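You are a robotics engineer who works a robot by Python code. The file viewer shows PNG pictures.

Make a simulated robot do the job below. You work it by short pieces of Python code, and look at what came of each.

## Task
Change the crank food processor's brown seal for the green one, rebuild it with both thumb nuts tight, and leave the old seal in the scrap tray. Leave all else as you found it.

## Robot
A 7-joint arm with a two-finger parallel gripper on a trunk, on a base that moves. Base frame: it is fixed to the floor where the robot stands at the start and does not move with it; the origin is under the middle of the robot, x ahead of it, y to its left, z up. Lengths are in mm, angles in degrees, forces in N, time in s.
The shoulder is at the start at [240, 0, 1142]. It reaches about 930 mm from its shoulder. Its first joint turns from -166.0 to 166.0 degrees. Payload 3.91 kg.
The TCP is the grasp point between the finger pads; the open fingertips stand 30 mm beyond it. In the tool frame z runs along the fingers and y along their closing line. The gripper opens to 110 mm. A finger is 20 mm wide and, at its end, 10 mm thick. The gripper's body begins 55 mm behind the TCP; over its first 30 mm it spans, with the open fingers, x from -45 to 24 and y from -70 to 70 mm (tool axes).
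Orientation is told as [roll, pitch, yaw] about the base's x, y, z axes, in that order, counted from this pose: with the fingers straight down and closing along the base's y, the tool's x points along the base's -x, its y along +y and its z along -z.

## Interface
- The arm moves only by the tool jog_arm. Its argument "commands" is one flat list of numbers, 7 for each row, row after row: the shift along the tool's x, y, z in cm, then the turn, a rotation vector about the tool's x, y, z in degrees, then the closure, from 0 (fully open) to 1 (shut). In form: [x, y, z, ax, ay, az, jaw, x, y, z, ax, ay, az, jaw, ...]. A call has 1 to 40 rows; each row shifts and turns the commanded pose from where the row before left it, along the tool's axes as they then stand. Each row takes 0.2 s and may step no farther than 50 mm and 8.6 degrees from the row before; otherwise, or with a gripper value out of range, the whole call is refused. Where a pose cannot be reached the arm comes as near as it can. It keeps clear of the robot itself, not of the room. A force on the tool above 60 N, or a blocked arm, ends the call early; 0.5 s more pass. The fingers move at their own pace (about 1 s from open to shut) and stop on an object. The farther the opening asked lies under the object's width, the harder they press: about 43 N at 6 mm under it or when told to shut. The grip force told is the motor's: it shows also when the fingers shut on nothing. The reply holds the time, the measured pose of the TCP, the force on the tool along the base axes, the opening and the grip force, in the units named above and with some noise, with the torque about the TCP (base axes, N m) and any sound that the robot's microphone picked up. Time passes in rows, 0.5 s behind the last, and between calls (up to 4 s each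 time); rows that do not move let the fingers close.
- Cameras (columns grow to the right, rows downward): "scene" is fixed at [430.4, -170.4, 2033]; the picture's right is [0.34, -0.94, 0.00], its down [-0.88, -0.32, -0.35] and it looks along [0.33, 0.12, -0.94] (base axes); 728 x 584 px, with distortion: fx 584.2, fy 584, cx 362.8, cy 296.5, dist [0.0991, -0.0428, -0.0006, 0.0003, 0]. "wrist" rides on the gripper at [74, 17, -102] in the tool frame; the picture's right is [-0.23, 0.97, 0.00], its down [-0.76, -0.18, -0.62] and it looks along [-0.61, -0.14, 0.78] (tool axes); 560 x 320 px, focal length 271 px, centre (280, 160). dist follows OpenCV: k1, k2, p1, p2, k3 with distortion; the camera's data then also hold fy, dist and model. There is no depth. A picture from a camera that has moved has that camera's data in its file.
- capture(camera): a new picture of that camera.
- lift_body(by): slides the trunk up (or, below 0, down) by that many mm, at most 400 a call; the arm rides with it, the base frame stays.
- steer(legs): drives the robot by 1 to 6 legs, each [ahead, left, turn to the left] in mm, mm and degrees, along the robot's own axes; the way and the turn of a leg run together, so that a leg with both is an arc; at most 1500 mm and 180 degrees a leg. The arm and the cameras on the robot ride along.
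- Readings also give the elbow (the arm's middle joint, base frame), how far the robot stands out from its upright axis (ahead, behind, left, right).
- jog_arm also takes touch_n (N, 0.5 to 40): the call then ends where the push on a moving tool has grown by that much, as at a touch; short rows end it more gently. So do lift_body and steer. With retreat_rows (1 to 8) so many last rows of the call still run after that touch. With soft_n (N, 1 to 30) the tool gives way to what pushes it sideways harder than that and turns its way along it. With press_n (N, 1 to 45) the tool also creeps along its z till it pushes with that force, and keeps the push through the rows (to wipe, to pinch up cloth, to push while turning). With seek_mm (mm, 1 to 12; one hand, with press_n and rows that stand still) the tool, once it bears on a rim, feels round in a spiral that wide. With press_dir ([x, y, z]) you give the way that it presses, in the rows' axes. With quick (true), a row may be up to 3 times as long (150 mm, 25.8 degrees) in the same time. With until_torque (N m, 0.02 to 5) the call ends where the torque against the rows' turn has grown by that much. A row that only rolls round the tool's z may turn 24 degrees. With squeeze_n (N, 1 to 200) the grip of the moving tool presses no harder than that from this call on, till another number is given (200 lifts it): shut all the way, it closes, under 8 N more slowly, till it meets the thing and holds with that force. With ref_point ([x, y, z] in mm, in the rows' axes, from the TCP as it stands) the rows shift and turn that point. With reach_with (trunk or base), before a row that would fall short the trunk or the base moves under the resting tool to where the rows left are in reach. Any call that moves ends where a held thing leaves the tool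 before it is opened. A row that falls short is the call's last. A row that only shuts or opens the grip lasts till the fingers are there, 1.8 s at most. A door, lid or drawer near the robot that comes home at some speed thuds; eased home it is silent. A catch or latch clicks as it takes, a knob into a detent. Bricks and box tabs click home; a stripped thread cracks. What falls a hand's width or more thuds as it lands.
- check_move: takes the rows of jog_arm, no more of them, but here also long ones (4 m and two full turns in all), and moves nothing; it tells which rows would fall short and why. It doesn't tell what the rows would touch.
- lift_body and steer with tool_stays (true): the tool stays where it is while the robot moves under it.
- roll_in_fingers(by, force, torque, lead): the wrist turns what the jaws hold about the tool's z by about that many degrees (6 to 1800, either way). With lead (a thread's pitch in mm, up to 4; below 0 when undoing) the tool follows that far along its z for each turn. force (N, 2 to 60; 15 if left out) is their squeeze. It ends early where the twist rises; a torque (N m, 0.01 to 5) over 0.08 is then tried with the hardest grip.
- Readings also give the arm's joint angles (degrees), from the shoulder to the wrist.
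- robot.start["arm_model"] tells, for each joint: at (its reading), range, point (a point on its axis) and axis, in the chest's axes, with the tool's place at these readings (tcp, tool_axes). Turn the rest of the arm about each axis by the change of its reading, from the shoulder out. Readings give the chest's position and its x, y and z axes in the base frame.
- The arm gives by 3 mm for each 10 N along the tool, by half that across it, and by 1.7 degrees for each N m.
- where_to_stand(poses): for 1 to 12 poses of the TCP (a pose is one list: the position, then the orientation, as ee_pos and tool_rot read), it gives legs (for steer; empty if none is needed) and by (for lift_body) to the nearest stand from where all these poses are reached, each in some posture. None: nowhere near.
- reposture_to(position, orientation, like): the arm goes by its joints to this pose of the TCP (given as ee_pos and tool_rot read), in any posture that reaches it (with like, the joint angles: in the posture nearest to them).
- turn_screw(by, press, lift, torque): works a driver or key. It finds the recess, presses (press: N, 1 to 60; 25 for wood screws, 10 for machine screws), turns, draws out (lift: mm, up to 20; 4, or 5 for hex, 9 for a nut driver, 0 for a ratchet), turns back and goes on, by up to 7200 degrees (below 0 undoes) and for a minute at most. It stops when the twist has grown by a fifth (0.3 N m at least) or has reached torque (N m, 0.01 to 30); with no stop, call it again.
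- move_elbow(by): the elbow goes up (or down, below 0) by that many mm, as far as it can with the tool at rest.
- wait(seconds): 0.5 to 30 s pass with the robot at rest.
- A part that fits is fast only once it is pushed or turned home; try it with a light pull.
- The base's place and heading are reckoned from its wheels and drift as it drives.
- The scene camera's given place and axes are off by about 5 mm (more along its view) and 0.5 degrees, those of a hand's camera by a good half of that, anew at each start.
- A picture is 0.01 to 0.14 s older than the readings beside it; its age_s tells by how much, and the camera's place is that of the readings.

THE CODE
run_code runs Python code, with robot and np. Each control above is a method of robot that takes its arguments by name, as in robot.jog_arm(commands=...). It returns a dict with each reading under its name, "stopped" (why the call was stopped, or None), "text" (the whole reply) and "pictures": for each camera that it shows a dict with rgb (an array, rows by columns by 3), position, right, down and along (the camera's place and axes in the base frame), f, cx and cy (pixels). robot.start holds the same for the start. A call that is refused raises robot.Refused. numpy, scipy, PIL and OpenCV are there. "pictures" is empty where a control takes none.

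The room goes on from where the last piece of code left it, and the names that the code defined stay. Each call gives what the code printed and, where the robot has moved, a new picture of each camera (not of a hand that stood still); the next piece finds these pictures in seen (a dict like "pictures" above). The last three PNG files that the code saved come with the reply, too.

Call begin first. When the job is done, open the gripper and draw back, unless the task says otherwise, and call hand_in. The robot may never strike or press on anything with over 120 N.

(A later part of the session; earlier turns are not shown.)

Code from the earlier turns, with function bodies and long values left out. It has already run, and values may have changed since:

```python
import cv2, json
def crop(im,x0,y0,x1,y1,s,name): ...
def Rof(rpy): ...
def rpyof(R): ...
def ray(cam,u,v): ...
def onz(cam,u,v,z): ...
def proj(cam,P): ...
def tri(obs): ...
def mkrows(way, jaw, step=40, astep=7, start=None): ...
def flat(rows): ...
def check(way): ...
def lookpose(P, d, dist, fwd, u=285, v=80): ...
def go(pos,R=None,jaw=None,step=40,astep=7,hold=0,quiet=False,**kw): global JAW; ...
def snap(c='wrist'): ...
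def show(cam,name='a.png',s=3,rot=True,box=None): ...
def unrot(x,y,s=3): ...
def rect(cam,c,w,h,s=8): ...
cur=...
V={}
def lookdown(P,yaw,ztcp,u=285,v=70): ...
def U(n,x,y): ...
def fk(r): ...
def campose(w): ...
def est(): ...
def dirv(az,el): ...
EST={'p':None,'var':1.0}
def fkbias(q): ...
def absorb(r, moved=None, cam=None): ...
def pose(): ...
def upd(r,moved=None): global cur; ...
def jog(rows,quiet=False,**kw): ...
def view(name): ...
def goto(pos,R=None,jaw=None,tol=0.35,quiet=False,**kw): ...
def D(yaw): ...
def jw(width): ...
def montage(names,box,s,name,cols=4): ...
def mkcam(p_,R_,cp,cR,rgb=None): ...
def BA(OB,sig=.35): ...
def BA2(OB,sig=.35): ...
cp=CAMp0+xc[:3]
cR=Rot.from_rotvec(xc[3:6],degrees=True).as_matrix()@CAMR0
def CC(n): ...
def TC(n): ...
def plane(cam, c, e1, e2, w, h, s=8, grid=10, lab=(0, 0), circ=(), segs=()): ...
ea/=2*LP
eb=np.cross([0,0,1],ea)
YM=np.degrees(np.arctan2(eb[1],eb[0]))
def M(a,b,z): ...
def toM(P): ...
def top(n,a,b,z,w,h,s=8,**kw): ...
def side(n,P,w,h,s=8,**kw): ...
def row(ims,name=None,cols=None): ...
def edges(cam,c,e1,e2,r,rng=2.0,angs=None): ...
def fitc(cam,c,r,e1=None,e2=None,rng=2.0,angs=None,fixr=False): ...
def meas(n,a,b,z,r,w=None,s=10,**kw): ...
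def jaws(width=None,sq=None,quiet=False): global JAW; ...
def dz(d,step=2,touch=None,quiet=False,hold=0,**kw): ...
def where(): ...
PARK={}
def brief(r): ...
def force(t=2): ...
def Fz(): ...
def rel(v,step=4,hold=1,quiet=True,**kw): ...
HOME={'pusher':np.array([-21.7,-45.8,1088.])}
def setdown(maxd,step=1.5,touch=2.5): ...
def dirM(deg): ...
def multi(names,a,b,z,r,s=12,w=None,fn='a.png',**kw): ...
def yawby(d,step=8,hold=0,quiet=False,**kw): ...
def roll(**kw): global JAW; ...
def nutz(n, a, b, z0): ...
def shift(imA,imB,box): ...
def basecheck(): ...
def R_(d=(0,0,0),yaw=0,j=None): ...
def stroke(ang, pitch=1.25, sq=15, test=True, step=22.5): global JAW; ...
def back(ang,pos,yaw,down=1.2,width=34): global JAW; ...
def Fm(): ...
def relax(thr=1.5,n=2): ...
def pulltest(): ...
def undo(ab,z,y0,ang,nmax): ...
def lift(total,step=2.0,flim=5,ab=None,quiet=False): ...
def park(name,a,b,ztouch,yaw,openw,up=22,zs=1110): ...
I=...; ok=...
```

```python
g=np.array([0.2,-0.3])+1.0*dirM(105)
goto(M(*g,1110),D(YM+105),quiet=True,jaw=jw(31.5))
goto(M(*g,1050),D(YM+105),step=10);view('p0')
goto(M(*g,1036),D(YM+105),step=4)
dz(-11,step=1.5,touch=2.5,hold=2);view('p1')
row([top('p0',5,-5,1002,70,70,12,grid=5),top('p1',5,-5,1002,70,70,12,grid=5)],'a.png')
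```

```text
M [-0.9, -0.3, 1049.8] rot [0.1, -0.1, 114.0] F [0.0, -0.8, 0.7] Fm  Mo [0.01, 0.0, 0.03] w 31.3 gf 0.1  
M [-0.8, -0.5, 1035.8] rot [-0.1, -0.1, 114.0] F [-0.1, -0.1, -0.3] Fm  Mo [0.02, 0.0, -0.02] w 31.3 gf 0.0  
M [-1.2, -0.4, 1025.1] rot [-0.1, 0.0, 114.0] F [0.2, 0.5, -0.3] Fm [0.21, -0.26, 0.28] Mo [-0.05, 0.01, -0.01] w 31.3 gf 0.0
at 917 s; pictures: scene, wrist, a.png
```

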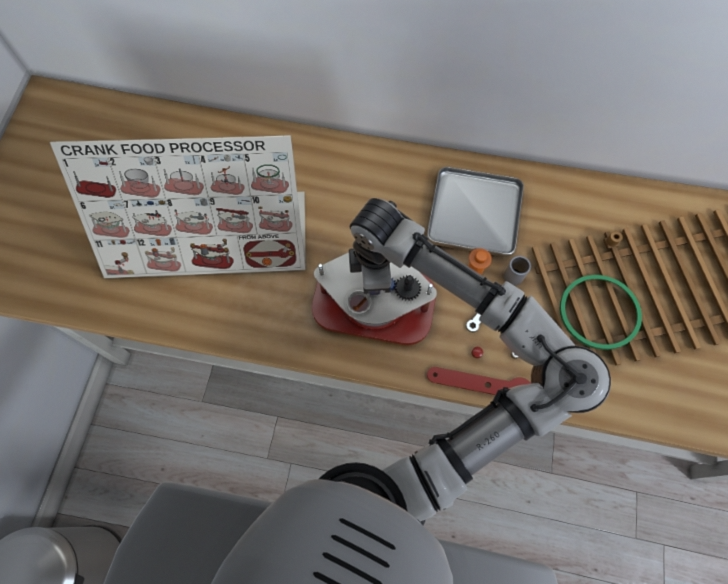

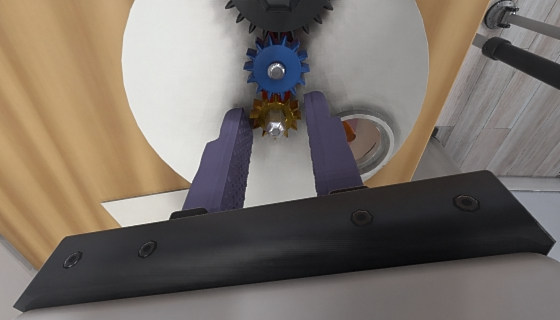

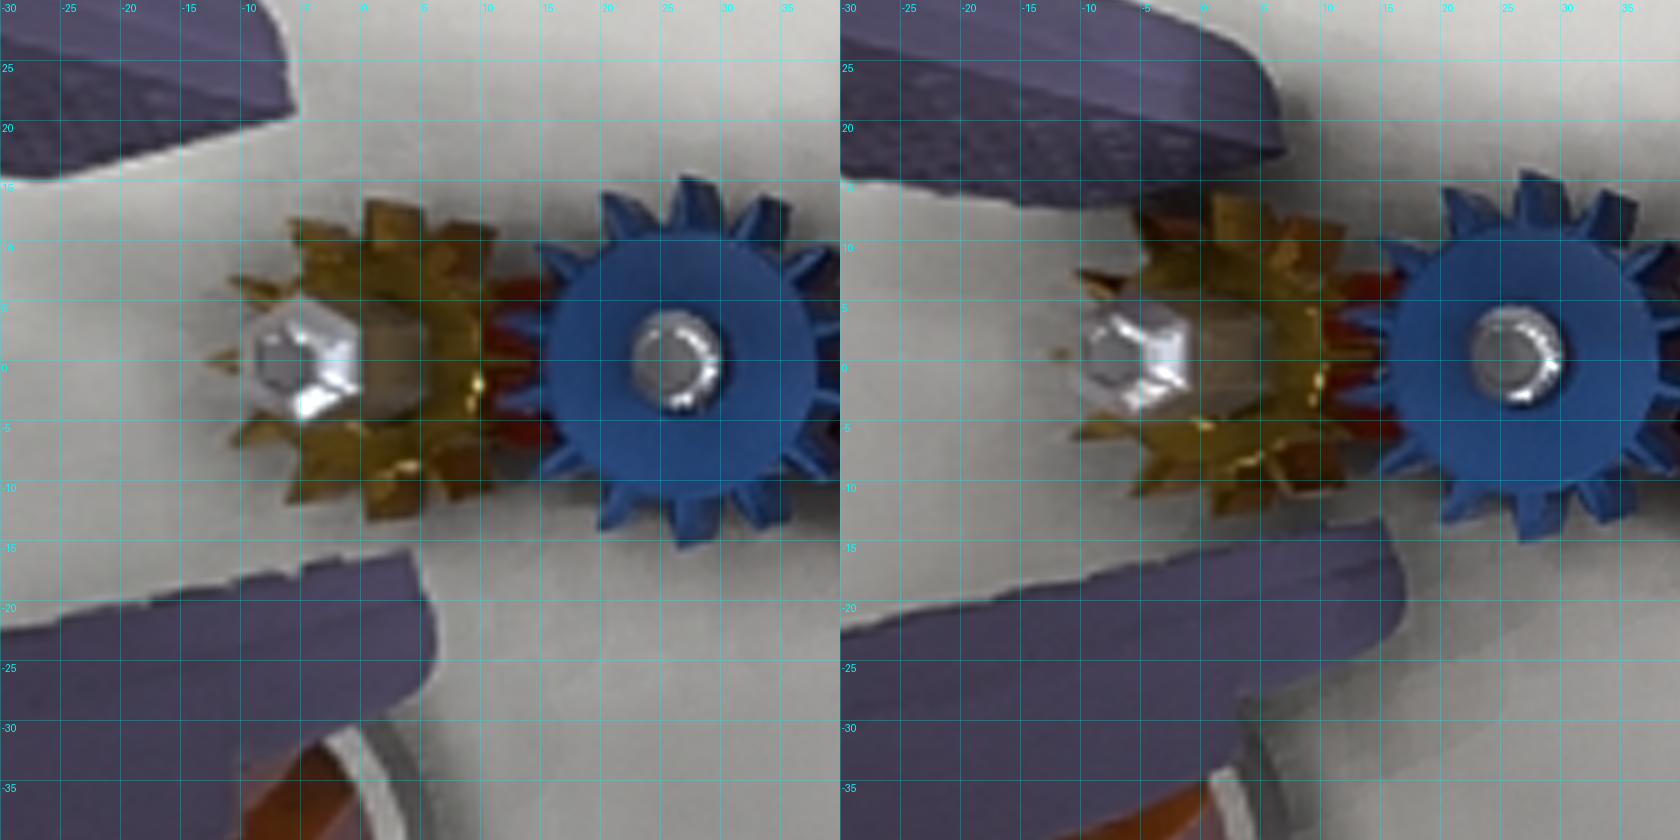

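```python
rel((0.3,0.5,0))
jaws(sq=15);HOME['pin']=where();view('p_g')
ok=lift(9,1.5,2.5);view('p_l')
if ok: ok=lift(16,2,2.5)
view('p_l2');montage(['p_g','p_l','p_l2'],(230,40,330,170),6,'a.png',3)
```

```text
M [-1.0, -0.2, 1025.3] rot [-0.1, 0.0, 114.0] F [0.0, 1.1, -0.2] Fm [-0.05, 0.18, 0.22] Mo [0.01, -0.01, 0.03] w 25.6 gf 12.0  
TCP in M [-1.0, -0.2, 1025.31] tip z 995.3 yaw-YM 104.8
M [-0.9, -0.4, 1026.8] rot [-0.1, 0.0, 114.0] F [0.0, 0.4, 1.3] Fm [-0.15, 0.05, -0.38] Mo [0.01, -0.02, -0.01] w 25.6 gf 12.1  
M [-0.9, -0.0, 1028.4] rot [-0.1, 0.0, 114.0] F [0.1, -0.9, -0.9] Fm [-0.35, 0.09, -0.07] Mo [-0.04, 0.03, 0.02] w 25.6 gf 12.3  
M [-1.0, 0.1, 1030.1] rot [-0.1, 0.0, 114.0] F [0.9, -0.2, -0.4] Fm [-0.06, -0.18, -0.45] Mo [0.01, -0.01, 0.01] w 25.6 gf 12.7  
M [-1.1, 0.3, 1031.5] rot [-0.1, 0.0, 114.0] F [-0.3, -0.1, -0.2] Fm [0.13, 0.51, -0.21] Mo [0.02, -0.01, 0.01] w 25.6 gf 12.7  
M [-1.0, 0.3, 1032.9] rot [-0.1, 0.0, 114.0] F [0.0, -0.3, -0.6] Fm [-0.03, 0.19, -0.46] Mo [0.01, -0.03, 0.02] w 25.6 gf 12.4  
M [-0.8, 0.0, 1034.5] rot [-0.1, 0.0, 114.0] F [0.6, 0.1, -0.4] Fm [0.13, -0.07, -0.21] Mo [-0.02, 0.0, 0.01] w 25.6 gf 12.8  
M [-0.8, 0.0, 1036.5] rot [-0.1, 0.0, 114.0] F [-0.7, 0.1, -0.2] Fm [0.17, 0.18, -0.34] Mo [-0.02, -0.02, 0.02] w 25.6 gf 11.8  
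M [-1.0, 0.2, 1038.3] rot [-0.1, 0.0, 114.0] F [0.4, 0.1, -0.9] Fm [0.05, 0.26, -0.35] Mo [-0.02, 0.0, -0.01] w 25.6 gf 12.1  
M [-1.0, 0.4, 1040.4] rot [-0.1, 0.0, 114.0] F [0.3, -0.2, 0.5] Fm [-0.01, 0.06, -0.44] Mo [-0.01, -0.01, 0.01] w 25.6 gf 11.5  
M [-1.2, 0.4, 1042.4] rot [-0.1, 0.0, 114.0] F [1.0, -0.7, 0.0] Fm [-0.05, -0.16, -0.37] Mo [0.0, 0.02, 0.04] w 25.6 gf 12.0  
M [-1.4, 0.4, 1044.3] rot [-0.1, 0.0, 114.0] F [0.1, 0.0, -0.1] Fm [-0.36, -0.55, -0.5] Mo [-0.01, -0.06, 0.0] w 25.6 gf 11.7  
M [-1.2, 0.1, 1046.5] rot [-0.1, 0.0, 114.0] F [0.3, -0.4, -0.1] Fm [0.15, -0.34, 0.1] Mo [0.04, 0.0, -0.01] w 25.6 gf 11.8  
M [-1.1, -0.1, 1048.4] rot [-0.1, 0.0, 114.0] F [0.6, 0.4, 0.1] Fm [-0.19, -0.25, -0.22] Mo [-0.02, 0.0, 0.02] w 25.6 gf 12.4  
M [-1.2, -0.0, 1050.4] rot [-0.1, 0.0, 114.0] F [0.7, 0.2, -0.2] Fm [-0.05, 0.26, -0.49] Mo [-0.01, -0.02, -0.02] w 25.6 gf 12.4
at 931 s; pictures: scene, wrist, a.png
```

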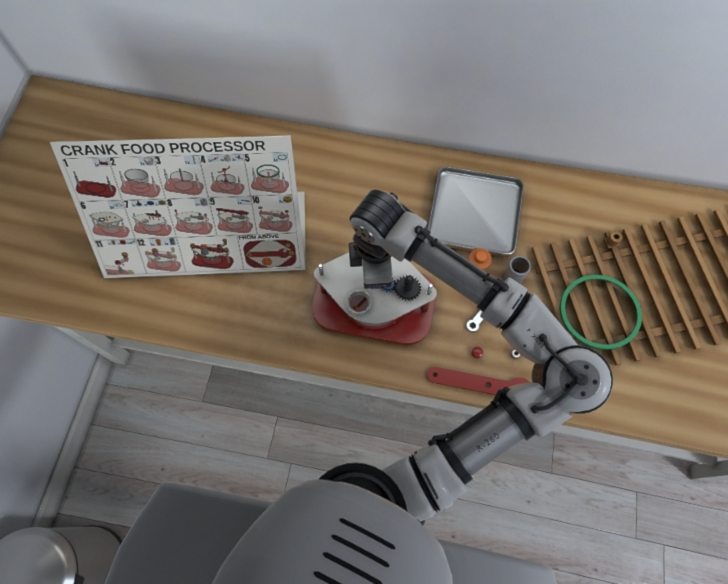

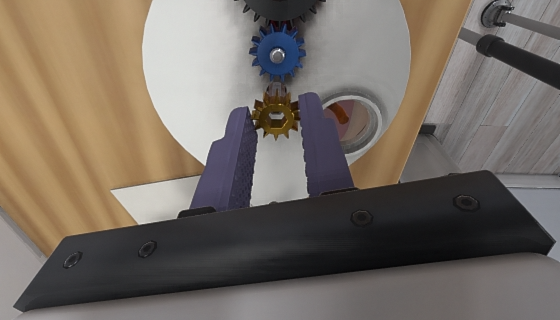

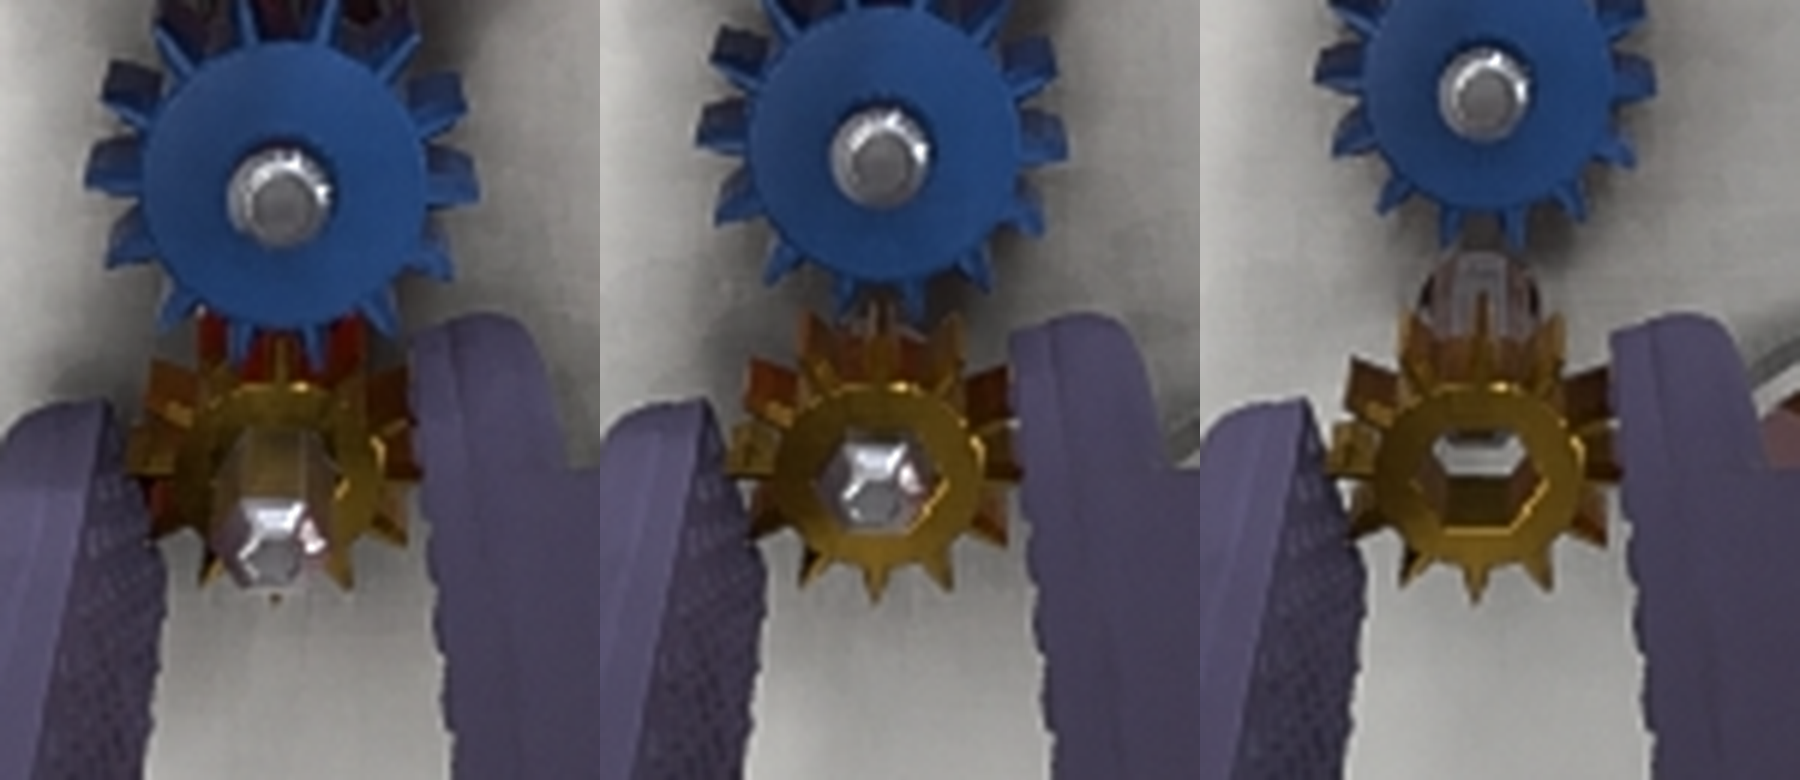

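```python
if park('pin',262,-62,912,YM+105,34):
    goto(M(-21.6,-45.7,1110),D(YM+105),quiet=True,jaw=jw(60))
    for i,y in enumerate((150,60,-30)):
        goto(M(-21.6,-45.7,1085),D(YM+y));view('col%d'%i)
    mC=multi(['col0','col1','col2'],-21.6,-45.7,998,24,w=64,s=9,rng=1.0)
    row([top('pk_pin',262,-62,889,44,44,14,grid=5),top('col1',10,0,993,70,44,14,grid=5)],'b.png')
```

```text
M [262.3, -61.5, 913.9] rot [-0.3, 0.0, 113.9] F [-0.6, 0.1, 0.9] Fm  Mo [0.02, -0.01, 0.0] w 25.6 gf 12.7 stopped in row 9: the force on the tool changed by as much as was asked; the commanded pose now lies on the ro 
M [262.3, -62.3, 913.5] rot [-0.3, 0.1, 113.9] F [0.0, -0.8, 2.8] Fm [-0.01, -0.14, 2.68] Mo [-0.02, -0.02, 0.0] w 25.6 gf 12.6  
TCP in M [262.32, -62.32, 913.48] tip z 883.5 yaw-YM 104.7
M [-21.4, -45.8, 1084.9] rot [0.0, 0.1, 159.1] F [0.0, 0.8, 0.5] Fm  Mo [0.01, -0.03, 0.0] w 59.8 gf 0.1  
M [-21.9, -45.8, 1085.2] rot [0.1, 0.1, 69.2] F [-0.2, -0.4, 0.7] Fm  Mo [0.0, -0.02, 0.01] w 59.8 gf 0.1  
M [-21.9, -45.9, 1085.1] rot [-0.3, 0.0, -20.8] F [0.5, 0.1, -0.8] Fm  Mo [0.0, 0.04, -0.02] w 59.8 gf 0.0  
col0 centre [-21.8, -45.92, 998.0] r 23.95 res 0.08
col1 centre [-21.51, -46.62, 998.0] r 23.81 res 0.08
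col2 centre [-21.42, -46.59, 998.0] r 23.72 res 0.11
-> [-21.62, -46.34, 997.6] [0.4, 0.2, 0.3]
at 968 s; pictures: scene, wrist, a.png, b.png
```

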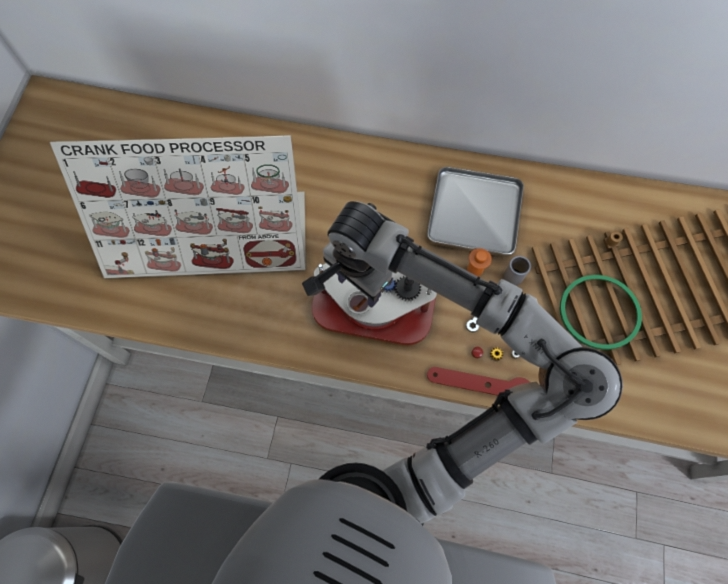

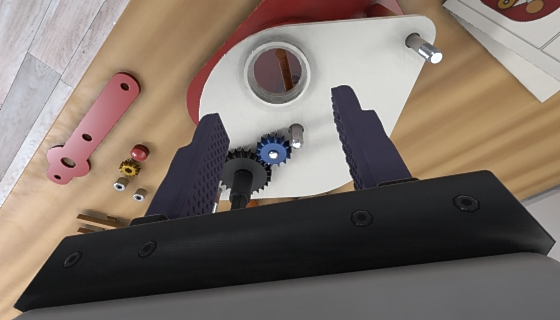

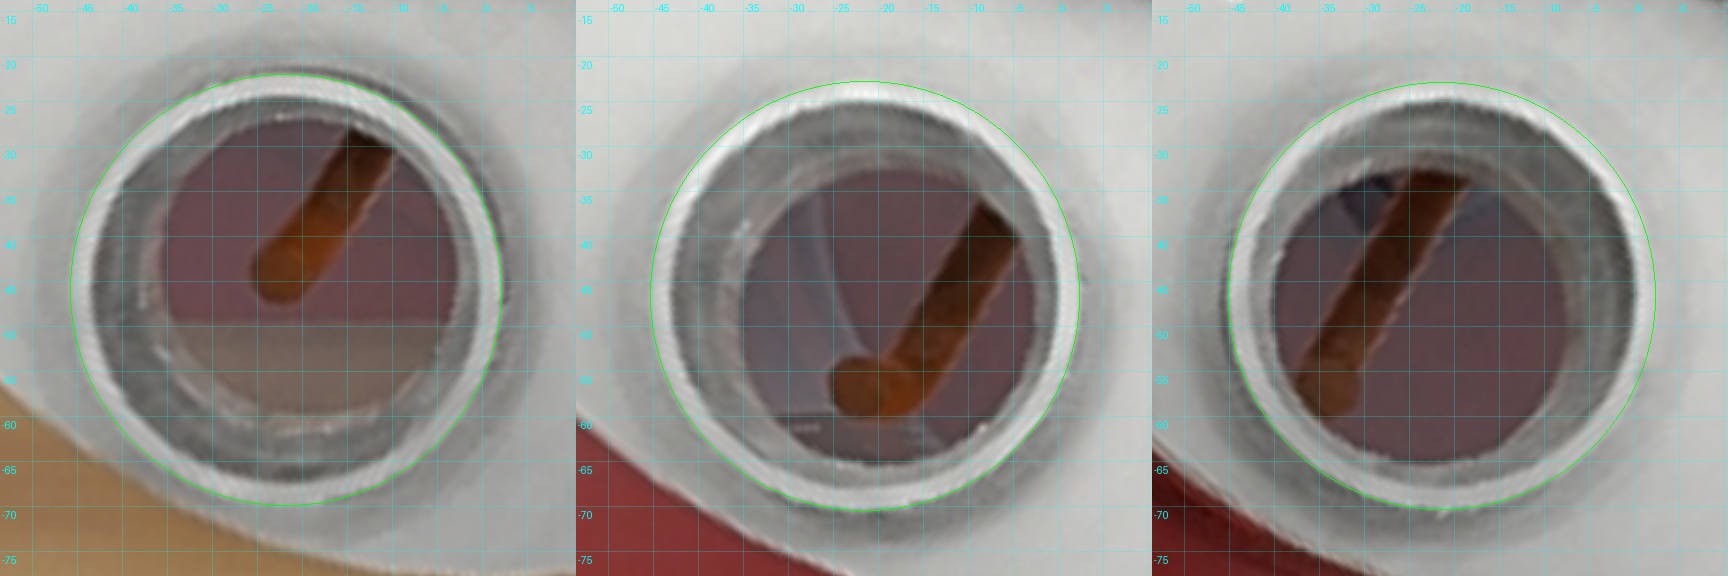

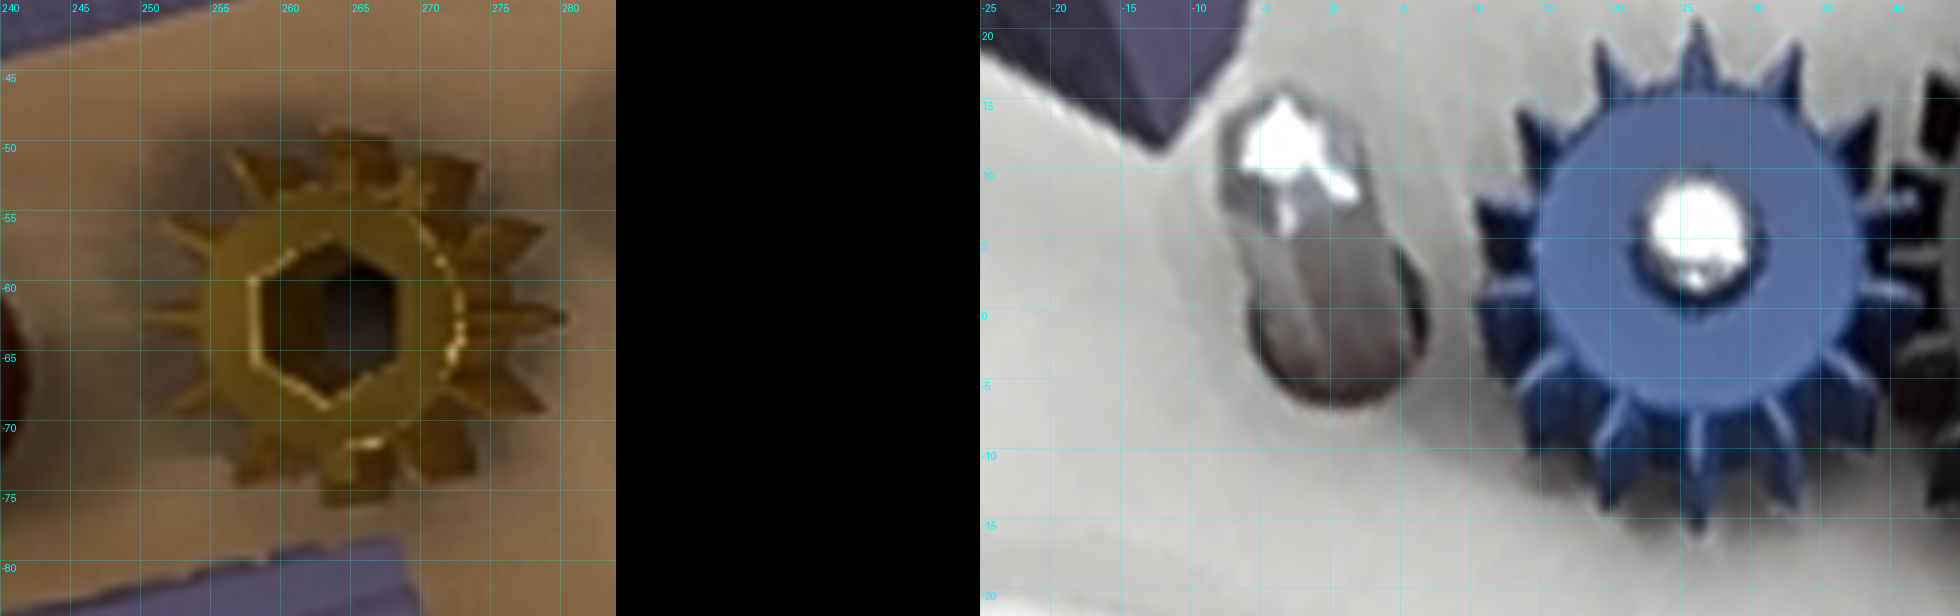

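```python
tc=mkcam(np.zeros(3),np.eye(3),cp,cR)
def onx(u,v,x):
    o,d=ray(tc,u,v);return o+d*(x-o[0])/d[0]
for nm,(x,y) in dict(tipin=(1172,235),tipout=(1290,208),o2=(1345,255),stepin=(1410,408),stepout=(1510,412),up=(1598,590)).items():
    print(nm,onx(180+x/8-.5,60+y/8-.5,9.5)-[0,27.75,0])
goto(M(-21.6,-46.2,1085),D(YM+55),jaw=jw(54),quiet=True)
goto(M(-21.6,-46.2,1050),D(YM+55),step=10);show(view('ld0'),'a.png',3,False)
```

```text
tipin [ 9.5  0.8 29.8]
tipout [ 9.5  8.4 30.1]
o2 [ 9.5 10.4 22. ]
stepin [ 9.5 10.1  2.7]
stepout [ 9.5 14.8  0.2]
up [  9.5  14.5 -16.9]
M [-21.5, -46.2, 1050.1] rot [-0.2, 0.0, 64.2] F [0.3, 0.5, 0.7] Fm  Mo [0.02, -0.01, 0.01] w 53.7 gf 0.1
at 976 s; pictures: scene, wrist, a.png
```

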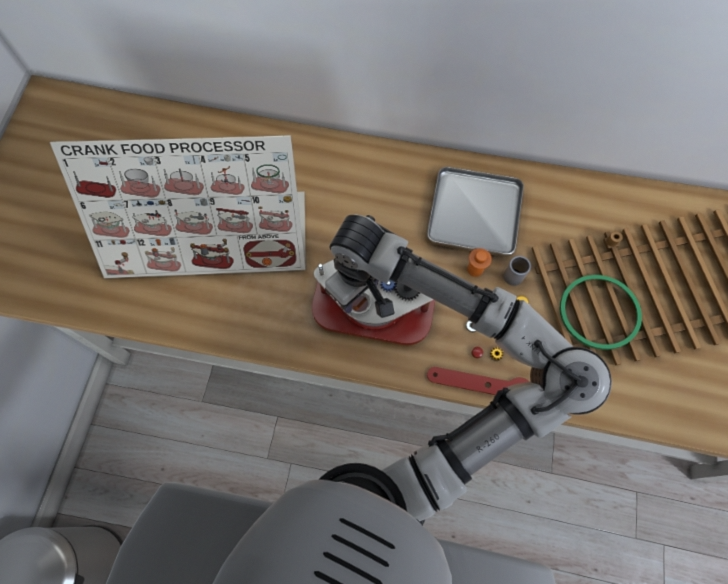

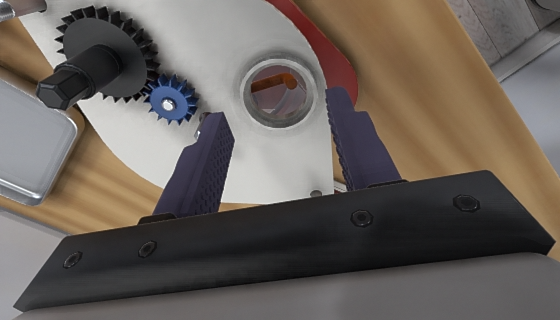

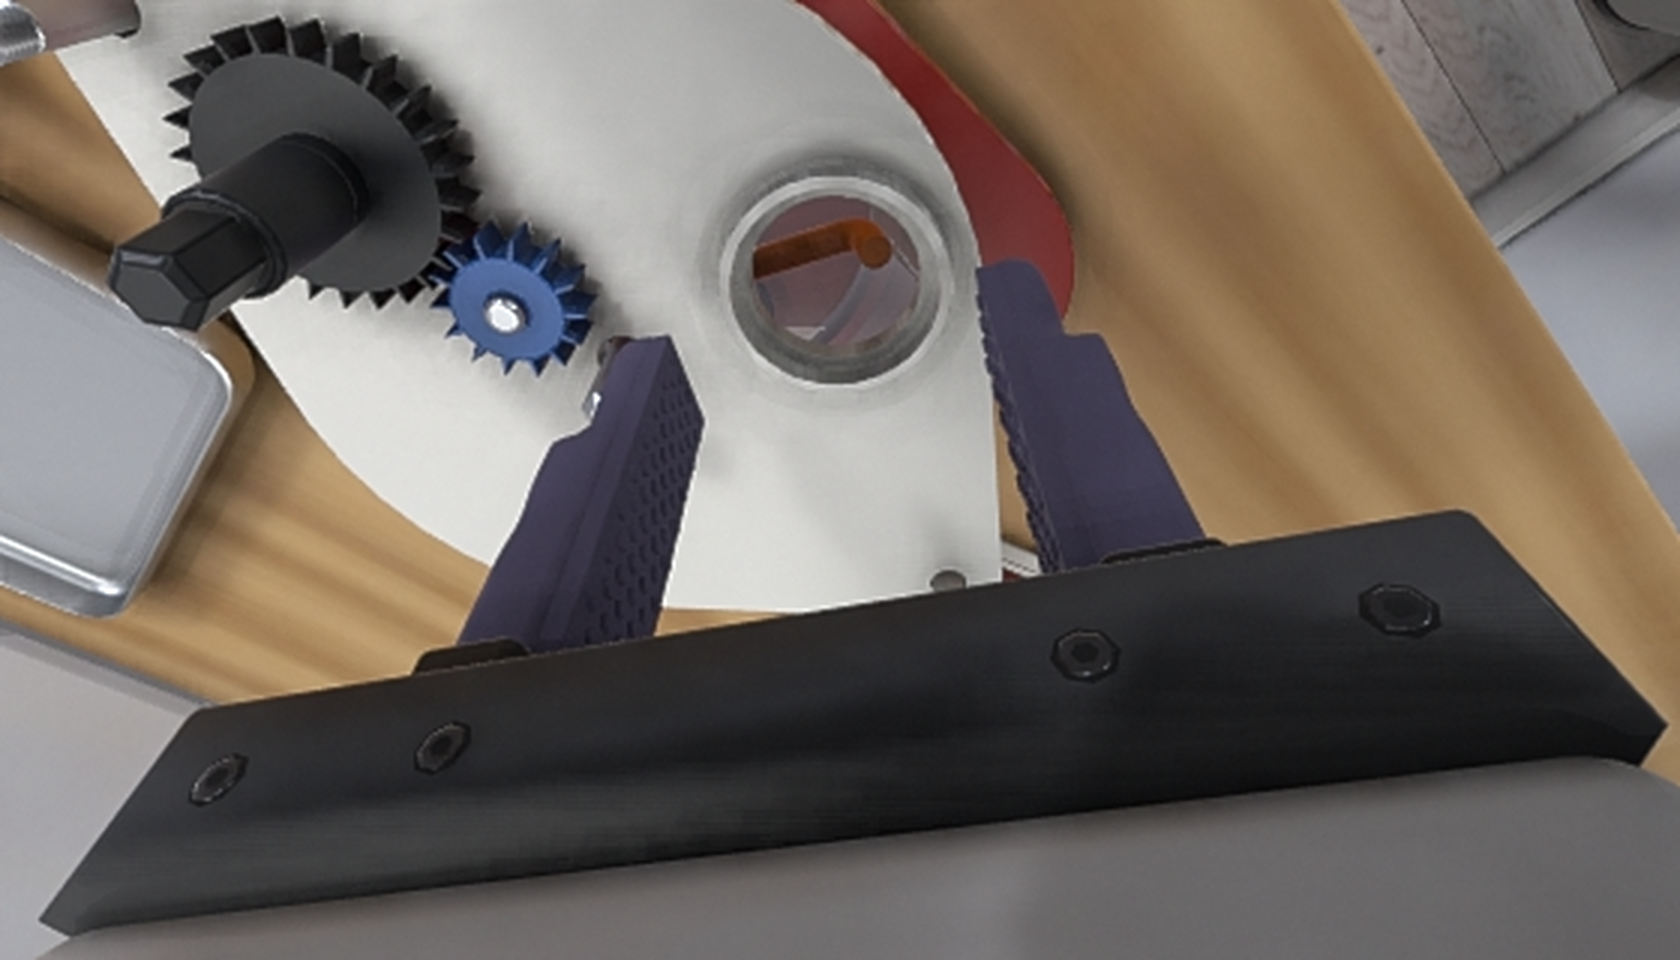

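```python
def avgFM(n=6):
    Fs=[];Ms=[]
    for i in range(n):
        r=robot.wait(seconds=0.5);Fs.append(r.get('mean force',r['ft_force']));Ms.append(r['moment'])
    upd(r,np.zeros(3));return np.mean(Fs,0),np.mean(Ms,0)
goto(M(-21.6,-46.2,1030),D(YM+55),step=5)
F0,M0=avgFM(10);print(np.round(F0,2),np.round(M0*1000))
dz(-10,step=1,touch=2);where()
dz(0.5,hold=2)
jaws(sq=200);HOME['lid']=where();view('ld_g')
lift(7.5,1.5,7);view('ld_l')
F1,M1=avgFM(12);dF=F1-F0;dM=(M1-M0)*1000;print(np.round(dF,2),np.round(dM))
rw=np.array([dM[1],-dM[0],0])/(-dF[2]);print('COM rel TCP (a,b)',rw@ea,rw@eb)
view('ld_l2');montage(['ld_g','ld_l','ld_l2'],(0,0,420,210),2,'a.png',2)
```

```text
M [-21.7, -46.3, 1030.0] rot [0.1, 0.3, 64.3] F [-0.7, -0.9, -0.4] Fm  Mo [0.02, 0.01, -0.04] w 53.7 gf 0.2  
[-0.  -0.1 -0. ] [-3. -5.  6.]
M [-22.0, -45.3, 1022.8] rot [0.1, 0.3, 64.3] F [0.0, 0.5, 1.0] Fm  Mo [0.01, -0.01, 0.0] w 53.7 gf 0.0 stopped in row 10: the force on the tool changed by as much as was asked; the commanded pose now lies on the r 
TCP in M [-21.98, -45.31, 1022.77] tip z 992.8 yaw-YM 55.1
M [-21.9, -45.4, 1022.8] rot [0.1, 0.3, 64.3] F [-0.1, -0.3, 0.9] Fm [-0.11, -0.59, 0.3] Mo [0.04, 0.0, 0.0] w 53.7 gf 0.0  
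M [-22.0, -45.3, 1022.8] rot [0.1, 0.3, 64.3] F [0.1, -0.4, 0.9] Fm [-0.1, -0.08, 0.13] Mo [0.03, 0.0, 0.02] w 47.5 gf 43.0  
TCP in M [-21.95, -45.35, 1022.81] tip z 992.8 yaw-YM 55.1
M [-22.2, -45.4, 1023.8] rot [0.1, 0.4, 64.2] F [-0.1, -0.4, -2.7] Fm [-0.08, -0.04, -1.34] Mo [0.05, 0.08, -0.01] w 47.5 gf 43.1  
M [-22.1, -45.5, 1025.0] rot [0.1, 0.4, 64.3] F [0.2, -0.5, -1.1] Fm [-0.05, 0.31, -1.31] Mo [0.05, 0.08, -0.05] w 47.5 gf 42.7  
M [-22.0, -45.4, 1026.3] rot [0.1, 0.4, 64.3] F [0.4, 0.2, -0.9] Fm [-0.08, -0.09, -1.84] Mo [0.04, 0.09, 0.03] w 47.5 gf 43.2  
M [-21.9, -45.3, 1027.7] rot [0.1, 0.4, 64.3] F [0.3, -0.2, -1.2] Fm [-0.12, 0.3, -1.56] Mo [0.07, 0.09, 0.03] w 47.5 gf 42.8  
M [-21.9, -45.2, 1029.1] rot [0.1, 0.4, 64.3] F [0.3, 0.2, -2.1] Fm [-0.19, 0.08, -1.42] Mo [0.02, 0.12, -0.01] w 47.5 gf 42.9  
[ 0.   0.2 -1.6] [61. 93. -2.]
COM rel TCP (a,b) 46.00967376024076 49.73168180546463
at 999 s; pictures: scene, wrist, a.png
```

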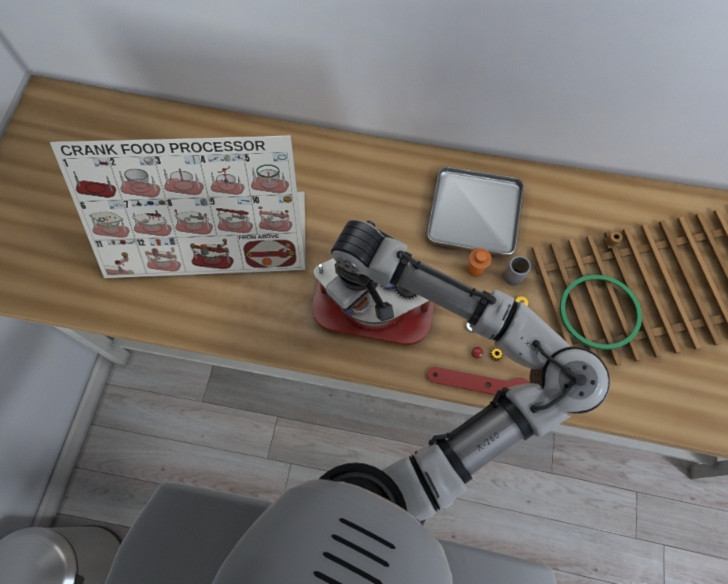

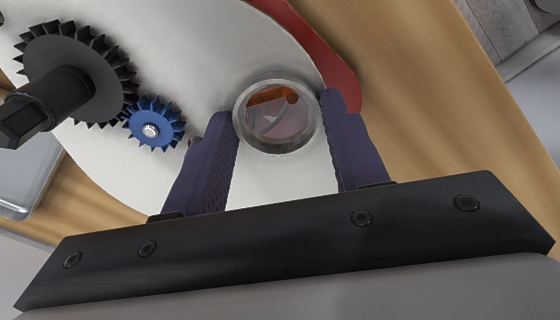

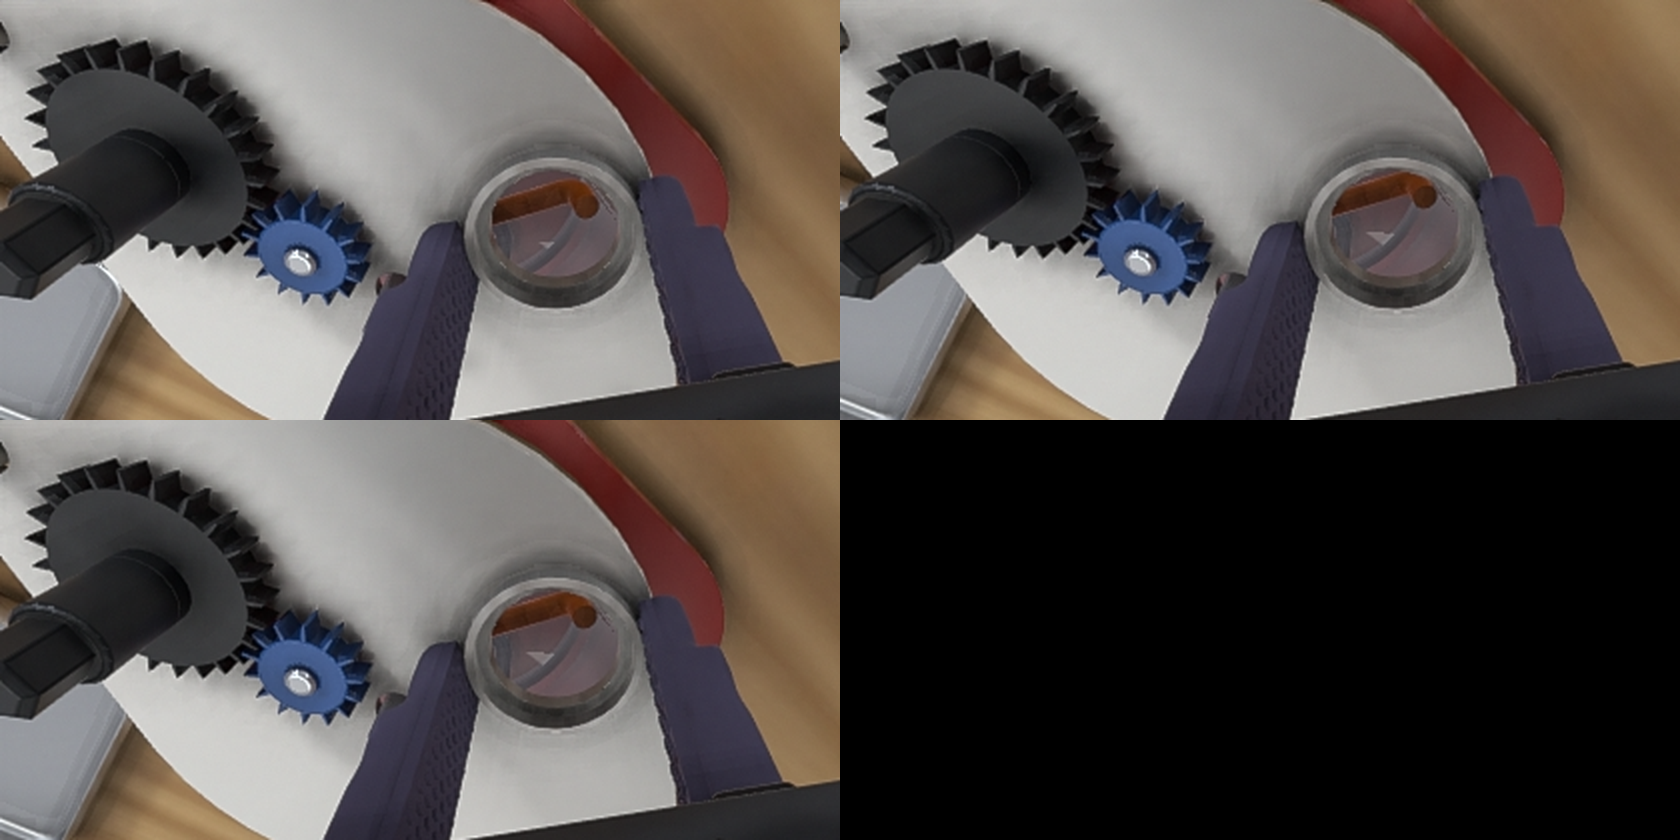

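```python
def track(A,B,box):
    x0,y0,x1,y1=box;f=lambda im:cv2.GaussianBlur(cv2.cvtColor(im,cv2.COLOR_RGB2GRAY).astype(np.float32),(0,0),.7)
    W=np.array([[1,0,x0],[0,1,y0]],np.float32)
    cc,W=cv2.findTransformECC(f(A)[y0:y1,x0:x1].copy(),f(B),W,cv2.MOTION_TRANSLATION,(3,100,1e-6),None,1)
    return [round(float(W[0,2]-x0),2),round(float(W[1,2]-y0),2)]
LB=dict(idler=(128,92,188,152),gear=(55,15,135,62),shaft=(12,78,60,128),collar=(250,70,305,86),hole=(0,5,14,32))
def lidtrack(a,b): print(a,b,{k:track(V[a]['rgb'],V[b]['rgb'],bx) for k,bx in LB.items()})
force(10);view('ld_l3')
for n in('ld_l','ld_l2','ld_l3'): lidtrack('ld_g',n)
```

```text
mean F [0.02, -0.03, -1.68] M [0.03, 0.09, -0.03] w 47.5
ld_g ld_l {'idler': [-0.02, 0.01], 'gear': [0.03, 0.02], 'shaft': [0.13, -0.12], 'collar': [-0.05, -0.02], 'hole': [-0.19, -0.01]}
ld_g ld_l2 {'idler': [-0.05, 0.01], 'gear': [-0.05, 0.1], 'shaft': [0.15, -0.18], 'collar': [-0.04, -0.05], 'hole': [-0.27, -0.03]}
ld_g ld_l3 {'idler': [0.02, -0.08], 'gear': [0.16, -0.01], 'shaft': [0.25, -0.23], 'collar': [-0.12, -0.01], 'hole': [-0.33, -0.11]}
at 1009 s; pictures: scene, wrist
```

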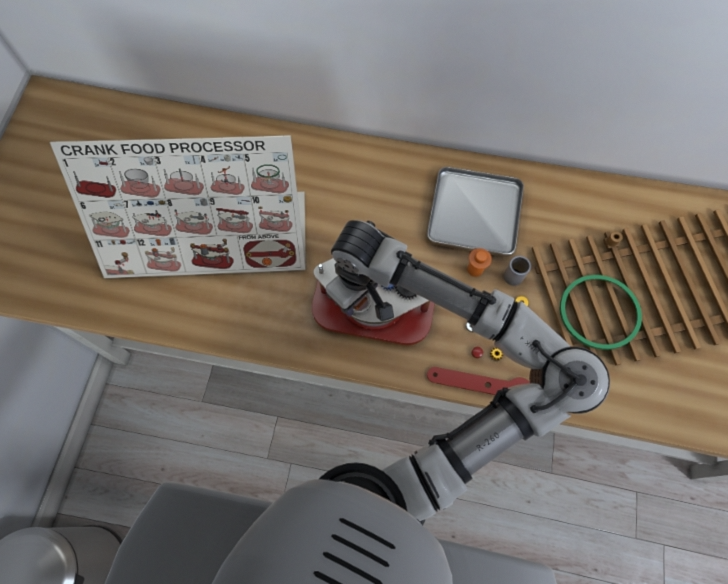

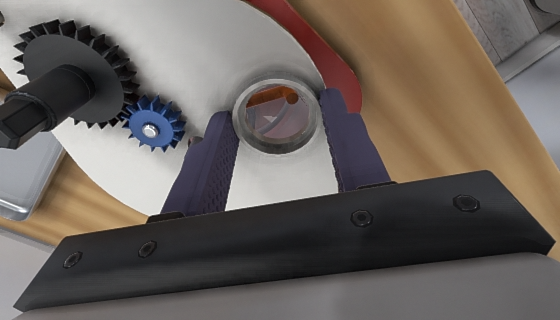

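```python
ok=lift(42,2,5);view('ld_l4');lidtrack('ld_g','ld_l4')
if ok: lift(15,5,5)
show(snap('scene'),'a.png',6,False,(290,210,470,360))
```

```text
M [-21.9, -45.3, 1031.0] rot [0.1, 0.4, 64.3] F [0.3, 0.3, -1.2] Fm [0.24, -0.18, -1.65] Mo [0.08, 0.11, -0.03] w 47.5 gf 42.3  
M [-21.7, -45.2, 1033.2] rot [0.1, 0.4, 64.2] F [-1.2, 0.9, -1.4] Fm [-0.46, 0.13, -1.39] Mo [0.05, 0.12, -0.03] w 47.5 gf 42.4  
M [-21.6, -45.3, 1035.2] rot [0.1, 0.4, 64.3] F [0.4, 0.3, -1.9] Fm [-0.33, 0.43, -1.74] Mo [0.04, 0.07, -0.01] w 47.5 gf 43.1  
M [-21.5, -45.3, 1037.2] rot [0.1, 0.4, 64.3] F [0.3, -0.6, -2.4] Fm [-0.03, 0.05, -1.32] Mo [0.06, 0.07, -0.01] w 47.5 gf 43.1  
M [-21.5, -45.4, 1039.3] rot [0.1, 0.4, 64.3] F [-0.8, 0.1, -2.0] Fm [0.31, -0.12, -1.96] Mo [0.04, 0.08, 0.0] w 47.5 gf 43.1  
M [-21.5, -45.3, 1041.3] rot [0.1, 0.4, 64.3] F [-0.4, 0.1, -1.1] Fm [-0.39, 0.09, -1.8] Mo [0.05, 0.07, -0.01] w 47.5 gf 43.4  
M [-21.3, -45.6, 1043.1] rot [0.1, 0.4, 64.3] F [0.3, -0.6, -1.4] Fm [-0.18, 0.17, -1.63] Mo [0.04, 0.07, -0.02] w 47.5 gf 42.7  
M [-21.3, -45.7, 1045.3] rot [0.1, 0.4, 64.3] F [-0.4, -0.2, -1.3] Fm [-0.05, 0.16, -1.22] Mo [0.08, 0.09, 0.0] w 47.5 gf 43.2  
M [-21.4, -45.8, 1047.4] rot [0.1, 0.4, 64.3] F [0.0, 0.6, -1.8] Fm [0.3, 0.01, -1.88] Mo [0.02, 0.09, 0.01] w 47.5 gf 43.2  
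M [-21.5, -45.8, 1049.3] rot [0.1, 0.4, 64.3] F [-1.0, 0.2, -1.8] Fm [0.08, -0.31, -1.76] Mo [0.05, 0.11, 0.01] w 47.5 gf 43.1  
M [-21.6, -45.9, 1051.3] rot [0.1, 0.4, 64.3] F [-1.4, 0.0, -1.4] Fm [-0.06, 0.13, -1.89] Mo [0.06, 0.07, -0.03] w 47.5 gf 43.1  
M [-21.7, -46.1, 1053.3] rot [0.1, 0.4, 64.3] F [0.1, -0.3, -1.7] Fm [0.09, -0.25, -1.69] Mo [0.09, 0.11, -0.02] w 47.5 gf 42.9  
M [-21.9, -46.0, 1055.3] rot [0.1, 0.4, 64.3] F [1.0, 0.2, -1.6] Fm [-0.5, 0.04, -1.62] Mo [0.03, 0.11, 0.0] w 47.5 gf 43.2  
M [-22.0, -46.1, 1057.3] rot [0.1, 0.4, 64.3] F [-0.5, -0.2, -1.6] Fm [-0.31, 0.34, -1.62] Mo [0.06, 0.1, 0.0] w 47.5 gf 43.0  
M [-21.7, -45.9, 1059.4] rot [0.1, 0.4, 64.2] F [0.3, 0.7, -2.2] Fm [0.23, 0.05, -2.01] Mo [0.07, 0.05, -0.02] w 47.5 gf 43.3  
M [-21.8, -45.8, 1061.5] rot [0.1, 0.4, 64.3] F [0.7, -1.1, -1.6] Fm [0.23, 0.25, -1.6] Mo [0.03, 0.09, -0.03] w 47.5 gf 42.9  
M [-21.7, -45.5, 1063.5] rot [0.1, 0.4, 64.2] F [0.3, 0.5, -1.5] Fm [-0.19, -0.22, -2.2] Mo [0.04, 0.12, 0.0] w 47.5 gf 42.9  
M [-21.7, -45.3, 1065.6] rot [0.1, 0.4, 64.3] F [0.1, -0.4, -2.5] Fm [-0.12, 0.09, -2.0] Mo [0.07, 0.08, 0.01] w 47.5 gf 42.5  
M [-21.8, -45.3, 1067.8] rot [0.1, 0.4, 64.3] F [-0.4, 0.0, -1.6] Fm [0.1, 0.16, -1.87] Mo [0.04, 0.06, -0.01] w 47.5 gf 42.7  
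M [-21.8, -45.2, 1069.9] rot [0.1, 0.4, 64.3] F [-0.6, 0.4, -2.5] Fm [-0.05, 0.16, -1.94] Mo [-0.02, 0.06, 0.0] w 47.5 gf 42.8  
M [-22.0, -44.7, 1071.9] rot [0.1, 0.4, 64.3] F [0.5, 0.0, -3.0] Fm [-0.07, 0.16, -1.87] Mo [0.07, 0.09, -0.02] w 47.5 gf 43.1  
ld_g ld_l4 {'idler': [0.01, -0.09], 'gear': [0.27, -0.08], 'shaft': [0.13, -0.01], 'collar': [-0.18, 0.12], 'hole': [-0.93, -0.4]}
M [-21.5, -46.6, 1076.2] rot [0.2, 0.4, 64.2] F [-0.4, -0.6, -0.8] Fm [0.06, -0.24, -1.48] Mo [0.07, 0.08, -0.01] w 47.5 gf 43.2  
M [-21.3, -46.3, 1081.3] rot [0.3, 0.5, 64.3] F [0.3, -0.3, -1.0] Fm [-0.33, -0.44, -1.43] Mo [0.03, 0.07, -0.01] w 47.5 gf 42.7  
M [-21.4, -46.3, 1086.5] rot [0.3, 0.5, 64.3] F [-0.2, -0.5, -1.8] Fm [-0.3, 0.09, -1.45] Mo [0.05, 0.05, 0.03] w 47.5 gf 43.2
at 1031 s; pictures: scene, wrist, a.png
```

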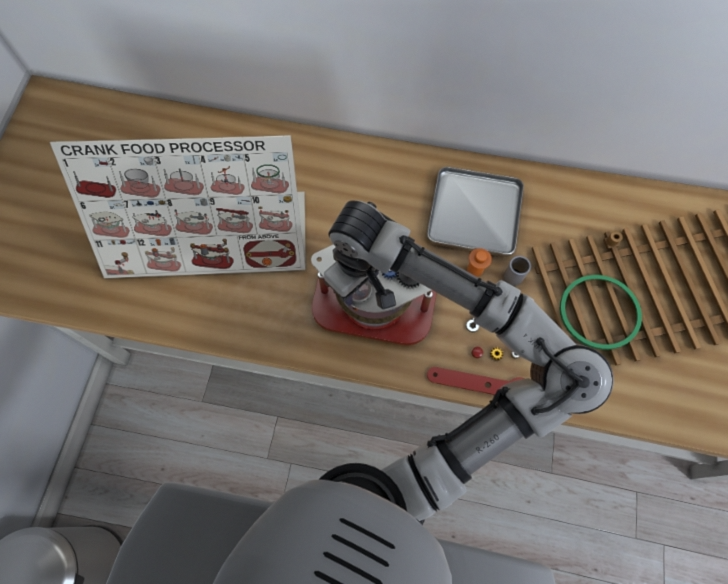

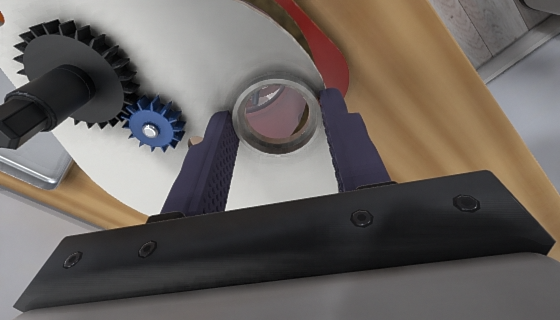

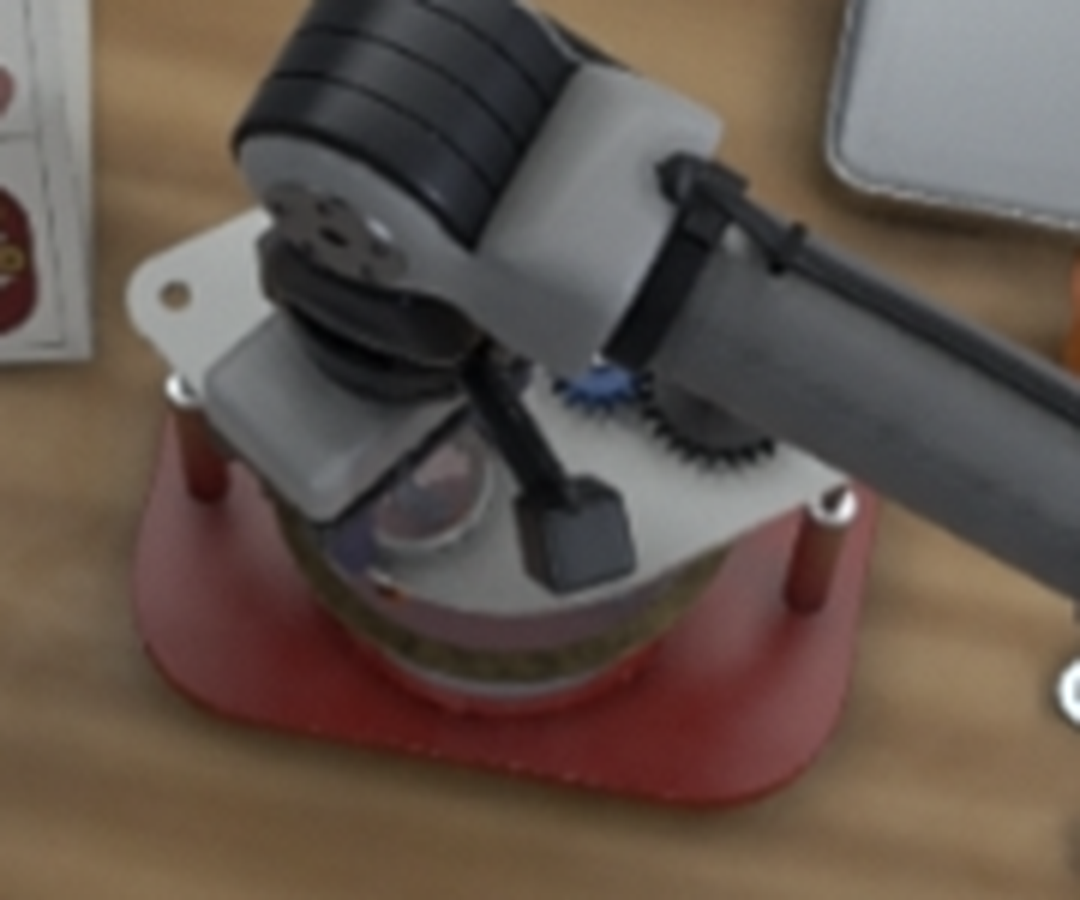

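```python
check([(M(26,212,1090),D(YM+145)),(M(26,212,915),None)])
go(M(26,212,1090),D(YM+145),step=10,astep=3,hold=2);view('ld_m');lidtrack('ld_g','ld_m')
goto(M(26,212,940),D(YM+145),step=10);view('ld_m2');lidtrack('ld_g','ld_m2')
```

```text
every row is in reach
M [25.5, 212.4, 1091.5] rot [-0.4, 0.2, 154.3] F [0.8, -0.1, -2.0] Fm [0.01, 0.02, -1.96] Mo [-0.14, 0.06, -0.03] w 47.5 gf 43.7  
ld_g ld_m {'idler': [0.0, 0.4], 'gear': [-1.51, -0.15], 'shaft': [-0.38, -0.54], 'collar': [1.67, -0.15], 'hole': [-3.54, 1.56]}
M [26.0, 212.1, 939.9] rot [-0.3, 0.0, 154.2] F [0.0, 0.0, -1.2] Fm  Mo [-0.08, 0.05, -0.02] w 47.5 gf 43.2  
ld_g ld_m2 {'idler': [-0.05, 0.49], 'gear': [-1.72, -0.11], 'shaft': [-0.42, -0.66], 'collar': [1.39, -0.09], 'hole': [-0.58, 0.06]}
at 1043 s; pictures: scene, wrist
```

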